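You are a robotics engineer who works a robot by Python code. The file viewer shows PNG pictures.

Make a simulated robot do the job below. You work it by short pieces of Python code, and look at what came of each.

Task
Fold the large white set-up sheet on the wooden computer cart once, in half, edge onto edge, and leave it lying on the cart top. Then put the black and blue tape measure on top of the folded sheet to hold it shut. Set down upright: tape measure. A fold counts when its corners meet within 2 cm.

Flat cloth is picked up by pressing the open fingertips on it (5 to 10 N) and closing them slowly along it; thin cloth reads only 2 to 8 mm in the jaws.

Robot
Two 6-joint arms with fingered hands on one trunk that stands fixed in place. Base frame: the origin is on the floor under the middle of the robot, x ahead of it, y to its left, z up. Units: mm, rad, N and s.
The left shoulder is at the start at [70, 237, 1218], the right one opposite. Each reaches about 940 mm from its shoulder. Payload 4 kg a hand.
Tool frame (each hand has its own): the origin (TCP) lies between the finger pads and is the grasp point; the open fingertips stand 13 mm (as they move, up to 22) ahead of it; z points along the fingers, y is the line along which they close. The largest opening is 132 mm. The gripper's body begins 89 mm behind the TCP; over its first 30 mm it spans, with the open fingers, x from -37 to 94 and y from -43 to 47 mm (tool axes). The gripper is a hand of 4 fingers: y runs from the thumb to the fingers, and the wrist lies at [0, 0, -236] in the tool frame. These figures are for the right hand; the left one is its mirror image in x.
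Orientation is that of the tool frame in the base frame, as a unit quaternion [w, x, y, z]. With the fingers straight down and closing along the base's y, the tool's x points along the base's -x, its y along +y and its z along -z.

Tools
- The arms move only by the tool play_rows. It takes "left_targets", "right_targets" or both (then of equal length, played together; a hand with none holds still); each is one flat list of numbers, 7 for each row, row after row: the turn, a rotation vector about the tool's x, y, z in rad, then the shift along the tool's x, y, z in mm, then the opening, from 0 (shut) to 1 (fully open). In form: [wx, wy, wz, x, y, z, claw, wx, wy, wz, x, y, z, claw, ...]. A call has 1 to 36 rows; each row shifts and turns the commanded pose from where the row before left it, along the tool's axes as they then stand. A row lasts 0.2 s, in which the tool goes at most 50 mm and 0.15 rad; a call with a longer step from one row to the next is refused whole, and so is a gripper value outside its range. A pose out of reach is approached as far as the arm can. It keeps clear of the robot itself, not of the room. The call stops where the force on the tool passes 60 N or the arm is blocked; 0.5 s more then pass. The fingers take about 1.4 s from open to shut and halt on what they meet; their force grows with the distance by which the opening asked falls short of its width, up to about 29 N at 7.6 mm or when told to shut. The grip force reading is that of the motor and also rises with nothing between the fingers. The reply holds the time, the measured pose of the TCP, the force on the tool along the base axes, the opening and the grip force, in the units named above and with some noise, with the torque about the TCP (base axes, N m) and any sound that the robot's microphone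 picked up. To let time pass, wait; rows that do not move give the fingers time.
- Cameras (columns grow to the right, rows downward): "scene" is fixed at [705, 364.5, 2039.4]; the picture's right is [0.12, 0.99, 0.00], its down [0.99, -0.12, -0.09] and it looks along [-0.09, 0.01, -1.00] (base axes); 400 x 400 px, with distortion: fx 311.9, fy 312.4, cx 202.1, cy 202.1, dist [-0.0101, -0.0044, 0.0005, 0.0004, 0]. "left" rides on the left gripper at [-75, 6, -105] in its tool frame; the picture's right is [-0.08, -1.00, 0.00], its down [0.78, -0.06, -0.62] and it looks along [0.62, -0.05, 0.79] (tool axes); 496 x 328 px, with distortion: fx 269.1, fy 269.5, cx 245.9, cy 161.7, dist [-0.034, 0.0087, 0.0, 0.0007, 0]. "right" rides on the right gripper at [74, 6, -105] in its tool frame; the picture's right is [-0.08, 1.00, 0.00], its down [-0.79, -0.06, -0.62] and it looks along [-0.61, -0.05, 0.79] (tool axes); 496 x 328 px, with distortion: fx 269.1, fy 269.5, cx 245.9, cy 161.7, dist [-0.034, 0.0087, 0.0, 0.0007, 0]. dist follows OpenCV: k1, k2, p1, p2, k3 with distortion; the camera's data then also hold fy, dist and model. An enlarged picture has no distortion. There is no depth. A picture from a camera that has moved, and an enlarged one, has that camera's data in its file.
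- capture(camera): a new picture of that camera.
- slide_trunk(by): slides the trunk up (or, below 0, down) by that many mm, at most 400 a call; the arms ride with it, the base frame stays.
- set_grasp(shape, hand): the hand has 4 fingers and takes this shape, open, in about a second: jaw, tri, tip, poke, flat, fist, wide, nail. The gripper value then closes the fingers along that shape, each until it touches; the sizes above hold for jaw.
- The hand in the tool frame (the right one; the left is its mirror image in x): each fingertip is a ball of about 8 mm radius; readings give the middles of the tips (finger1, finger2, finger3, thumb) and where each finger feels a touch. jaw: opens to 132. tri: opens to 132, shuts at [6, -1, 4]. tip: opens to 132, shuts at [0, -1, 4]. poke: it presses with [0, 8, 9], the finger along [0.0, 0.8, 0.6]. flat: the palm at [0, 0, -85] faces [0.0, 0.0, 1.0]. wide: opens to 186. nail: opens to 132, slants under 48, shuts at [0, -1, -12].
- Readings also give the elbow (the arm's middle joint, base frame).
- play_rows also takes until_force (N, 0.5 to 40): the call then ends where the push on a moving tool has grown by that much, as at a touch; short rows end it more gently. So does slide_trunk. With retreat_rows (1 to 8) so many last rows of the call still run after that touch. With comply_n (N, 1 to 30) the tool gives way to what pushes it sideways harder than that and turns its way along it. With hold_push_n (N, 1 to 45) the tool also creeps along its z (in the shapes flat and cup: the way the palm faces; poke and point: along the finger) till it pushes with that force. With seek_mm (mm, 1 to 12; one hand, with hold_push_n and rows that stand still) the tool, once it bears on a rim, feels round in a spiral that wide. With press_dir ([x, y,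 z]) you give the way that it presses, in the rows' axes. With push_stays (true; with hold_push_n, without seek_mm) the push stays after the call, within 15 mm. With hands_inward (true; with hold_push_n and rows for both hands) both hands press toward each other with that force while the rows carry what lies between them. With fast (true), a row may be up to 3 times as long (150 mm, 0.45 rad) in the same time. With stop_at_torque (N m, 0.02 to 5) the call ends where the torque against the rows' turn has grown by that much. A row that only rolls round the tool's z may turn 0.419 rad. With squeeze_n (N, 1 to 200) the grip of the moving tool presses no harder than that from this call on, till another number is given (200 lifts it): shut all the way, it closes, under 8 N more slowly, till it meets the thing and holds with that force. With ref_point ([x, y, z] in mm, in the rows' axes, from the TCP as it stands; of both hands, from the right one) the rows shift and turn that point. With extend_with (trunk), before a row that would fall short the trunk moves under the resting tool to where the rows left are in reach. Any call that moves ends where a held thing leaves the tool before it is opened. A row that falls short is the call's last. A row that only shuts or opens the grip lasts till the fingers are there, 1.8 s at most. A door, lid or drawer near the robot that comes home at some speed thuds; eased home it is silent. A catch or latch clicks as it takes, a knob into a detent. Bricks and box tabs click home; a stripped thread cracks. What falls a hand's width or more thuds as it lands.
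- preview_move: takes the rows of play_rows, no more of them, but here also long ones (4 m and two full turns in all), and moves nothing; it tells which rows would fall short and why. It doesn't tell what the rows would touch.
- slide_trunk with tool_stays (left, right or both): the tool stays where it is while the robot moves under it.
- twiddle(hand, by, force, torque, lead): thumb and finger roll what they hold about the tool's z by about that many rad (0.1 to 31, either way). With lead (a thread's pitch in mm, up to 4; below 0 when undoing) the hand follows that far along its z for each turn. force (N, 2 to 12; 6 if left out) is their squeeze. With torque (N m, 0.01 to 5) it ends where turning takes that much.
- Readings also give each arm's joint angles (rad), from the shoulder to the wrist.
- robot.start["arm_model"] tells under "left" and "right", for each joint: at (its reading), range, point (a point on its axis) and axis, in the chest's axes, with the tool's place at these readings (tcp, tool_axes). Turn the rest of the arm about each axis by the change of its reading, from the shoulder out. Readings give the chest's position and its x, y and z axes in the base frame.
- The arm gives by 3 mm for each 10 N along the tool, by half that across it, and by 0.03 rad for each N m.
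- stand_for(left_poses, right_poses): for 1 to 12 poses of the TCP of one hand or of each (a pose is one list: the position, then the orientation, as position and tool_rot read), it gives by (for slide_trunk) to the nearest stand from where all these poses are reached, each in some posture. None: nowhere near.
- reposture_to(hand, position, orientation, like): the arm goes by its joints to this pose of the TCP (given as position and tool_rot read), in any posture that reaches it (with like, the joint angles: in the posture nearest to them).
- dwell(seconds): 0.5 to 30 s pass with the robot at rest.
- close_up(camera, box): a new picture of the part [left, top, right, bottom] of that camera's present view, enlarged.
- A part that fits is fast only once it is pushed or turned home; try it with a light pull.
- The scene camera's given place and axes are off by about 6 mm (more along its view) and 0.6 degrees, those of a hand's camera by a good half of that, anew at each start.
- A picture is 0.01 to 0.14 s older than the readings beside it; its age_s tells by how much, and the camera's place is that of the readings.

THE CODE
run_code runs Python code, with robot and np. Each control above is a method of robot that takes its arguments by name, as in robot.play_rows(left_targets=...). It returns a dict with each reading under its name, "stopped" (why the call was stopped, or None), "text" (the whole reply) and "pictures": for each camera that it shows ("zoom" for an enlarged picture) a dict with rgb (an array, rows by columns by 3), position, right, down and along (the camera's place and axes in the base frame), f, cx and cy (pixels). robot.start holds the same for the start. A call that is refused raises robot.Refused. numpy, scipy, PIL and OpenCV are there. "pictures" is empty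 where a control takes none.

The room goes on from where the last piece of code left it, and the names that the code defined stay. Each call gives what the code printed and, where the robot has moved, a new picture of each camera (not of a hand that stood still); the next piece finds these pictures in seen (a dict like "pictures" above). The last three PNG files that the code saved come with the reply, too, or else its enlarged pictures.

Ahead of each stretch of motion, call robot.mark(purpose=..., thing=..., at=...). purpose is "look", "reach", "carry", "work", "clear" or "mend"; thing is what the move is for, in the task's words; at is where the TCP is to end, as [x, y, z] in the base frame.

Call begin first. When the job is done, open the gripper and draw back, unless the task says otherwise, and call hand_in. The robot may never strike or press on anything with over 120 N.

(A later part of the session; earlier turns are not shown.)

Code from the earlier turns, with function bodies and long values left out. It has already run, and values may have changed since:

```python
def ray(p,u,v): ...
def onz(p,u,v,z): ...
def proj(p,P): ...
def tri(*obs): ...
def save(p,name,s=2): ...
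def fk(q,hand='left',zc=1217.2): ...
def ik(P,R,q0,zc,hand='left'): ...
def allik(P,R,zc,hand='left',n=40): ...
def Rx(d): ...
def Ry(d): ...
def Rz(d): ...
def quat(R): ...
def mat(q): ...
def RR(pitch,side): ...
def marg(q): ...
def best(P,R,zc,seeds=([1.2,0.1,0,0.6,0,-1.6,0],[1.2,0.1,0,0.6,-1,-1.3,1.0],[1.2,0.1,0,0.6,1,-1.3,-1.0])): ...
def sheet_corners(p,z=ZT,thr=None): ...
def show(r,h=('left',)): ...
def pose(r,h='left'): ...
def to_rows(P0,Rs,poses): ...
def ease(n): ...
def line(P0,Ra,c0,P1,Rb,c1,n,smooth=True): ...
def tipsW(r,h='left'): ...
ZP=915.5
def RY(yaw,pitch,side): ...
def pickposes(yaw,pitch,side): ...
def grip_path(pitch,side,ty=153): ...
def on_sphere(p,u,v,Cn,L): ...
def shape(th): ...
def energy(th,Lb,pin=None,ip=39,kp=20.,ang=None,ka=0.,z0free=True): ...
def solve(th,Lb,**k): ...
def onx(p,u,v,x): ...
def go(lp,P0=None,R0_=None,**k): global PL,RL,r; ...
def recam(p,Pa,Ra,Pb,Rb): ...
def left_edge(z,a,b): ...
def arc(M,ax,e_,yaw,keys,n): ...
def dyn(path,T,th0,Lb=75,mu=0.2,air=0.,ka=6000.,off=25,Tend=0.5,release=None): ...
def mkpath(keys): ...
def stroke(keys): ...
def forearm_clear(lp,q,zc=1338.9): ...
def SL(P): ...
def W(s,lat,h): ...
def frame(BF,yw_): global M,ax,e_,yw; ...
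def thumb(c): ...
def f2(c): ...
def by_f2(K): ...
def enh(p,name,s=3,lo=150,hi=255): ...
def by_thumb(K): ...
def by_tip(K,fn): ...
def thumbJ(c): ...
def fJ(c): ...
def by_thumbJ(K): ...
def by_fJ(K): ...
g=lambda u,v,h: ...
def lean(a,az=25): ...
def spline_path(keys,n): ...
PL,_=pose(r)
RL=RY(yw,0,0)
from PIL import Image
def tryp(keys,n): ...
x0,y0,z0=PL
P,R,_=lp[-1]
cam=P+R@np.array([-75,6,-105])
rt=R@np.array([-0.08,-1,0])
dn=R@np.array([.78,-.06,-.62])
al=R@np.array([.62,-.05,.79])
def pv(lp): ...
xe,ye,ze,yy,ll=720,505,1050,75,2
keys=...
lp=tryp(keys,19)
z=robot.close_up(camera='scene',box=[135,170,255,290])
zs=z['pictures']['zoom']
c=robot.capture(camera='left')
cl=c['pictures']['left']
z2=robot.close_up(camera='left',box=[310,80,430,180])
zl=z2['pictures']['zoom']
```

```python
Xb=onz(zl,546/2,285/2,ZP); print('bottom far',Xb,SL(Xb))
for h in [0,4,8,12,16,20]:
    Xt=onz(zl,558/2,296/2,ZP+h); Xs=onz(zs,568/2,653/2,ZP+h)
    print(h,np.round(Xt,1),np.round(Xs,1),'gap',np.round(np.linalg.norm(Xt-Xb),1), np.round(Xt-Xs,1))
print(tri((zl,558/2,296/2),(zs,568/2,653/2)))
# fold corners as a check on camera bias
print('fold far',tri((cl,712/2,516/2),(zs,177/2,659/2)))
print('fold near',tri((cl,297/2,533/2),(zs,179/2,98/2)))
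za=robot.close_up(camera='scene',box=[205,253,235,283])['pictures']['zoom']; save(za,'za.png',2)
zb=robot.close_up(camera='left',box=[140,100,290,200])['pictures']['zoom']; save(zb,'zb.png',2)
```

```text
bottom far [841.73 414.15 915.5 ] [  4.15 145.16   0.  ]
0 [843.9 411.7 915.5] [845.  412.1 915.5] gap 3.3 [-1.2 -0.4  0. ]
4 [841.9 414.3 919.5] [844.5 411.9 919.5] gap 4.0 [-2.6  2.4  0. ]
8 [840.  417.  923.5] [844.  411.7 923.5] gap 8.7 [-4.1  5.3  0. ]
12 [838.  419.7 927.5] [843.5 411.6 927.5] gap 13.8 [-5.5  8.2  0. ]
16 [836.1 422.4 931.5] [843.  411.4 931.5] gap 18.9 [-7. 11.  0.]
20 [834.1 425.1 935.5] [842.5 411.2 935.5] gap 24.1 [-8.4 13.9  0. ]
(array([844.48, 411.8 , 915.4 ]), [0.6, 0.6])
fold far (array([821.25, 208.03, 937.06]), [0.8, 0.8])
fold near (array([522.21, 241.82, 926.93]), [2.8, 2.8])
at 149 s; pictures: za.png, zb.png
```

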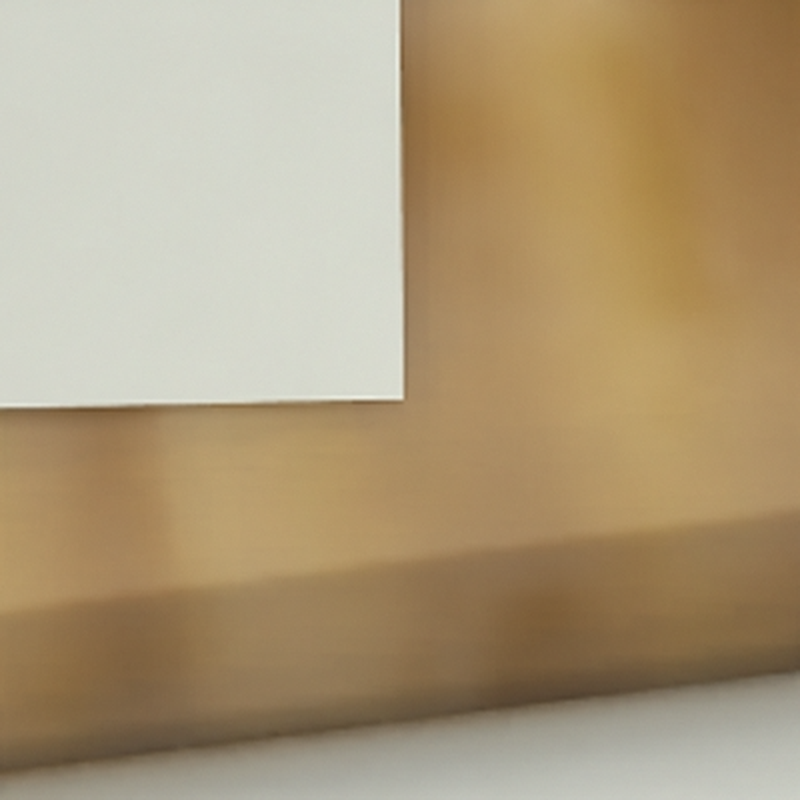

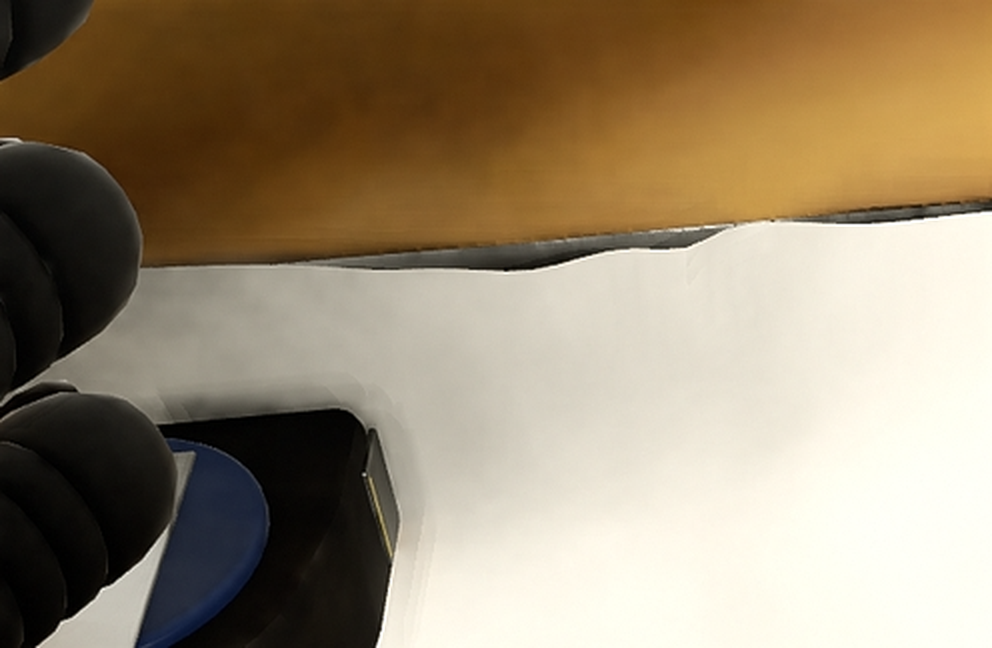

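```python
Pe=np.array([685,595,1105.]); Re=lean(10)@RY(75,0,0)
lp=line(PL,RL,0.6,Pe,Re,1.0,6)
robot.mark(purpose='clear',thing='tape measure',at=Pe.tolist())
if go(lp):
    zs2=robot.close_up(camera='scene',box=[135,170,255,290])['pictures']['zoom']; save(zs2,'z2.png',2)
    cl2=robot.capture(camera='left')['pictures']['left']; save(cl2,'l2.png',2)
    u,v=proj(cl2,W(0,-148,0))[:2]; print(u,v)
    u,v=int(u),int(v)
    zl2=robot.close_up(camera='left',box=[max(u-45,0),max(v-30,0),u+75,v+50])['pictures']['zoom']; save(zl2,'zl2.png',2)
```

```text
t 151.0 stopped None chest [0.2, 0.7, 1416.3]
left P [681.8, 593.5, 1107.0] z [ 0.16  0.08 -0.98] y [-0.95  0.27 -0.13] F [-0.3, 0.2, 0.7] gap 131.1 grip 0.1
   q [0.993, 0.574, 0.0, 0.782, 0.307, -1.662, 2.457] tips [[-23.6, 72.7, 4.7], [0.3, 72.3, 5.2], [23.6, 74.1, 4.6], [0.3, -75.1, 4.3]]
153.98921864048407 196.37734762531787
at 151 s; pictures: scene, left, z2.png, l2.png, zl2.png
```

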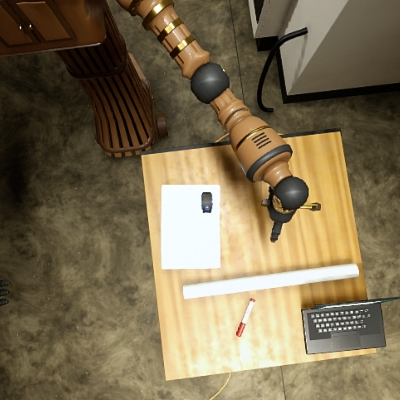

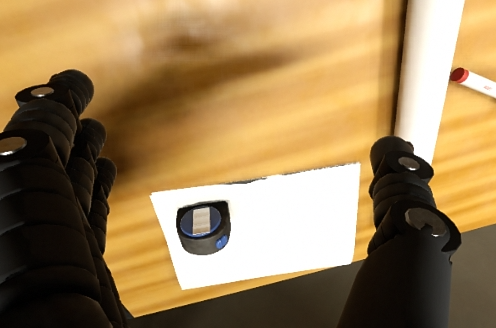

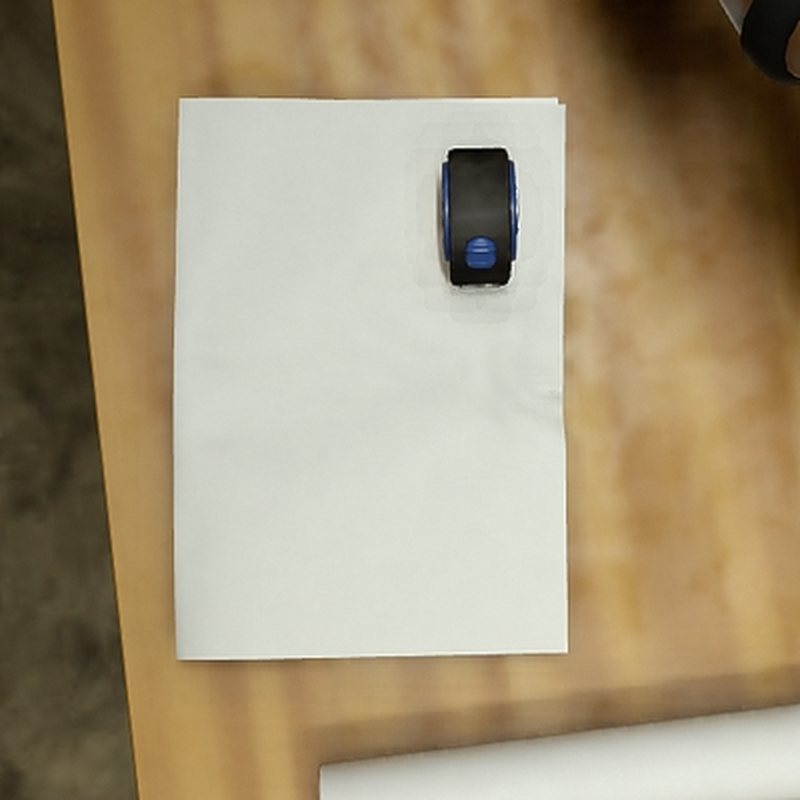

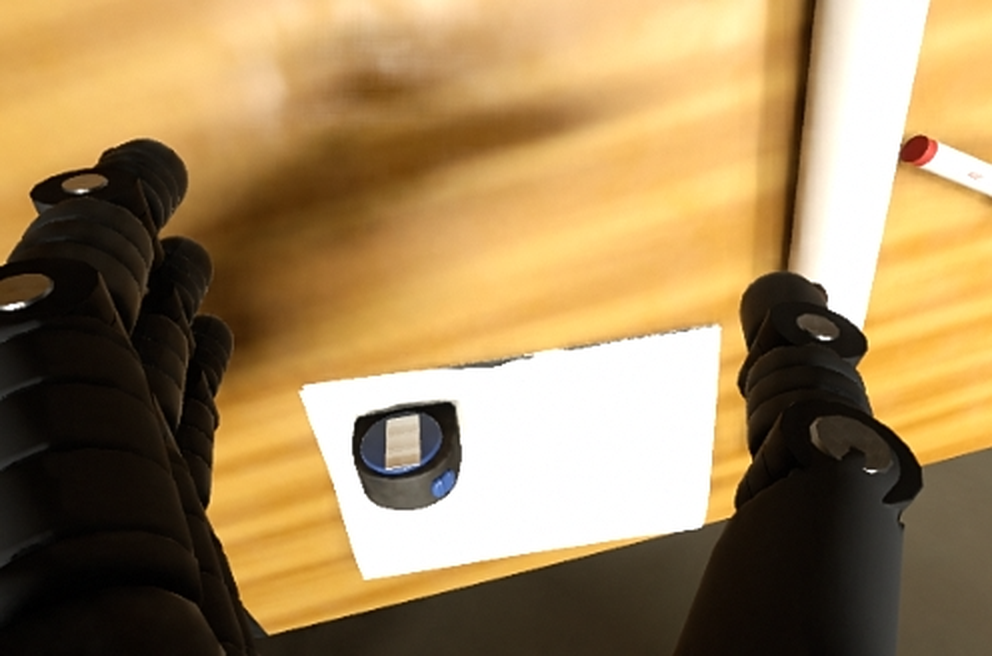

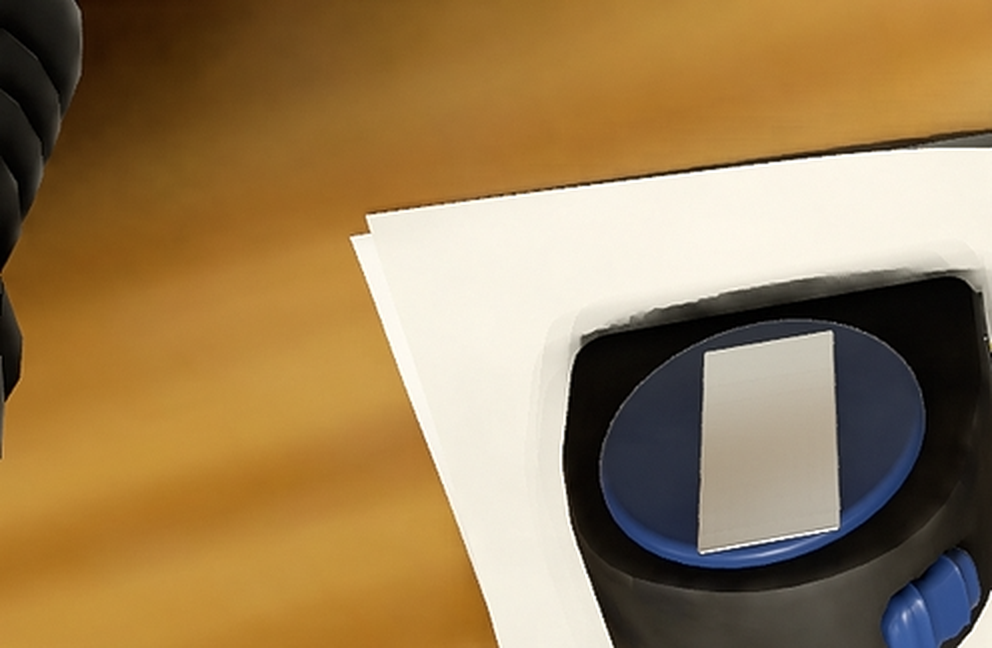

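```python
a,ea=tri((zl2,366/2,215/2),(zs2,566/2,104/2)); b,eb=tri((zl2,349/2,237/2),(zs2,558/2,97/2))
print('near top',a,ea,'near bottom',b,eb,'gap',np.linalg.norm(a-b))
s0=robot.start['pictures']['scene']['rgb']; s1=robot.capture(camera='scene')['pictures']['scene']['rgb']
Image.fromarray(np.hstack([s0,s1])).resize((1600,800),Image.LANCZOS).save('cmp.png')
```

```text
near top [549.73 449.5  912.03] [1.8, 1.8] near bottom [545.25 445.71 911.72] [1.9, 1.9] gap 5.877551707928243
at 151 s; pictures: cmp.png
```

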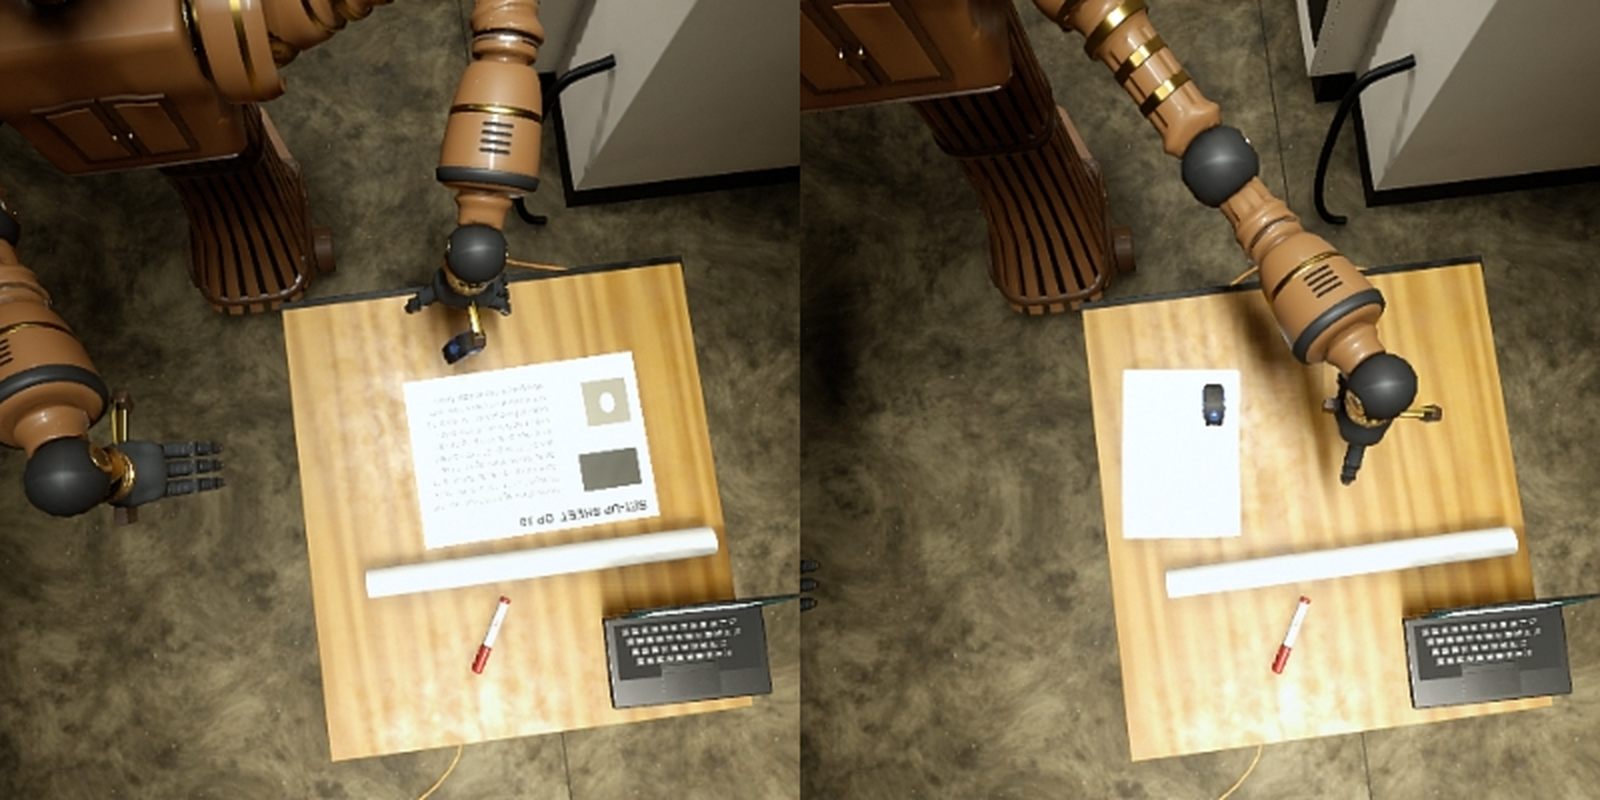

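Request:
hand_in()

```text
Handed in.
```

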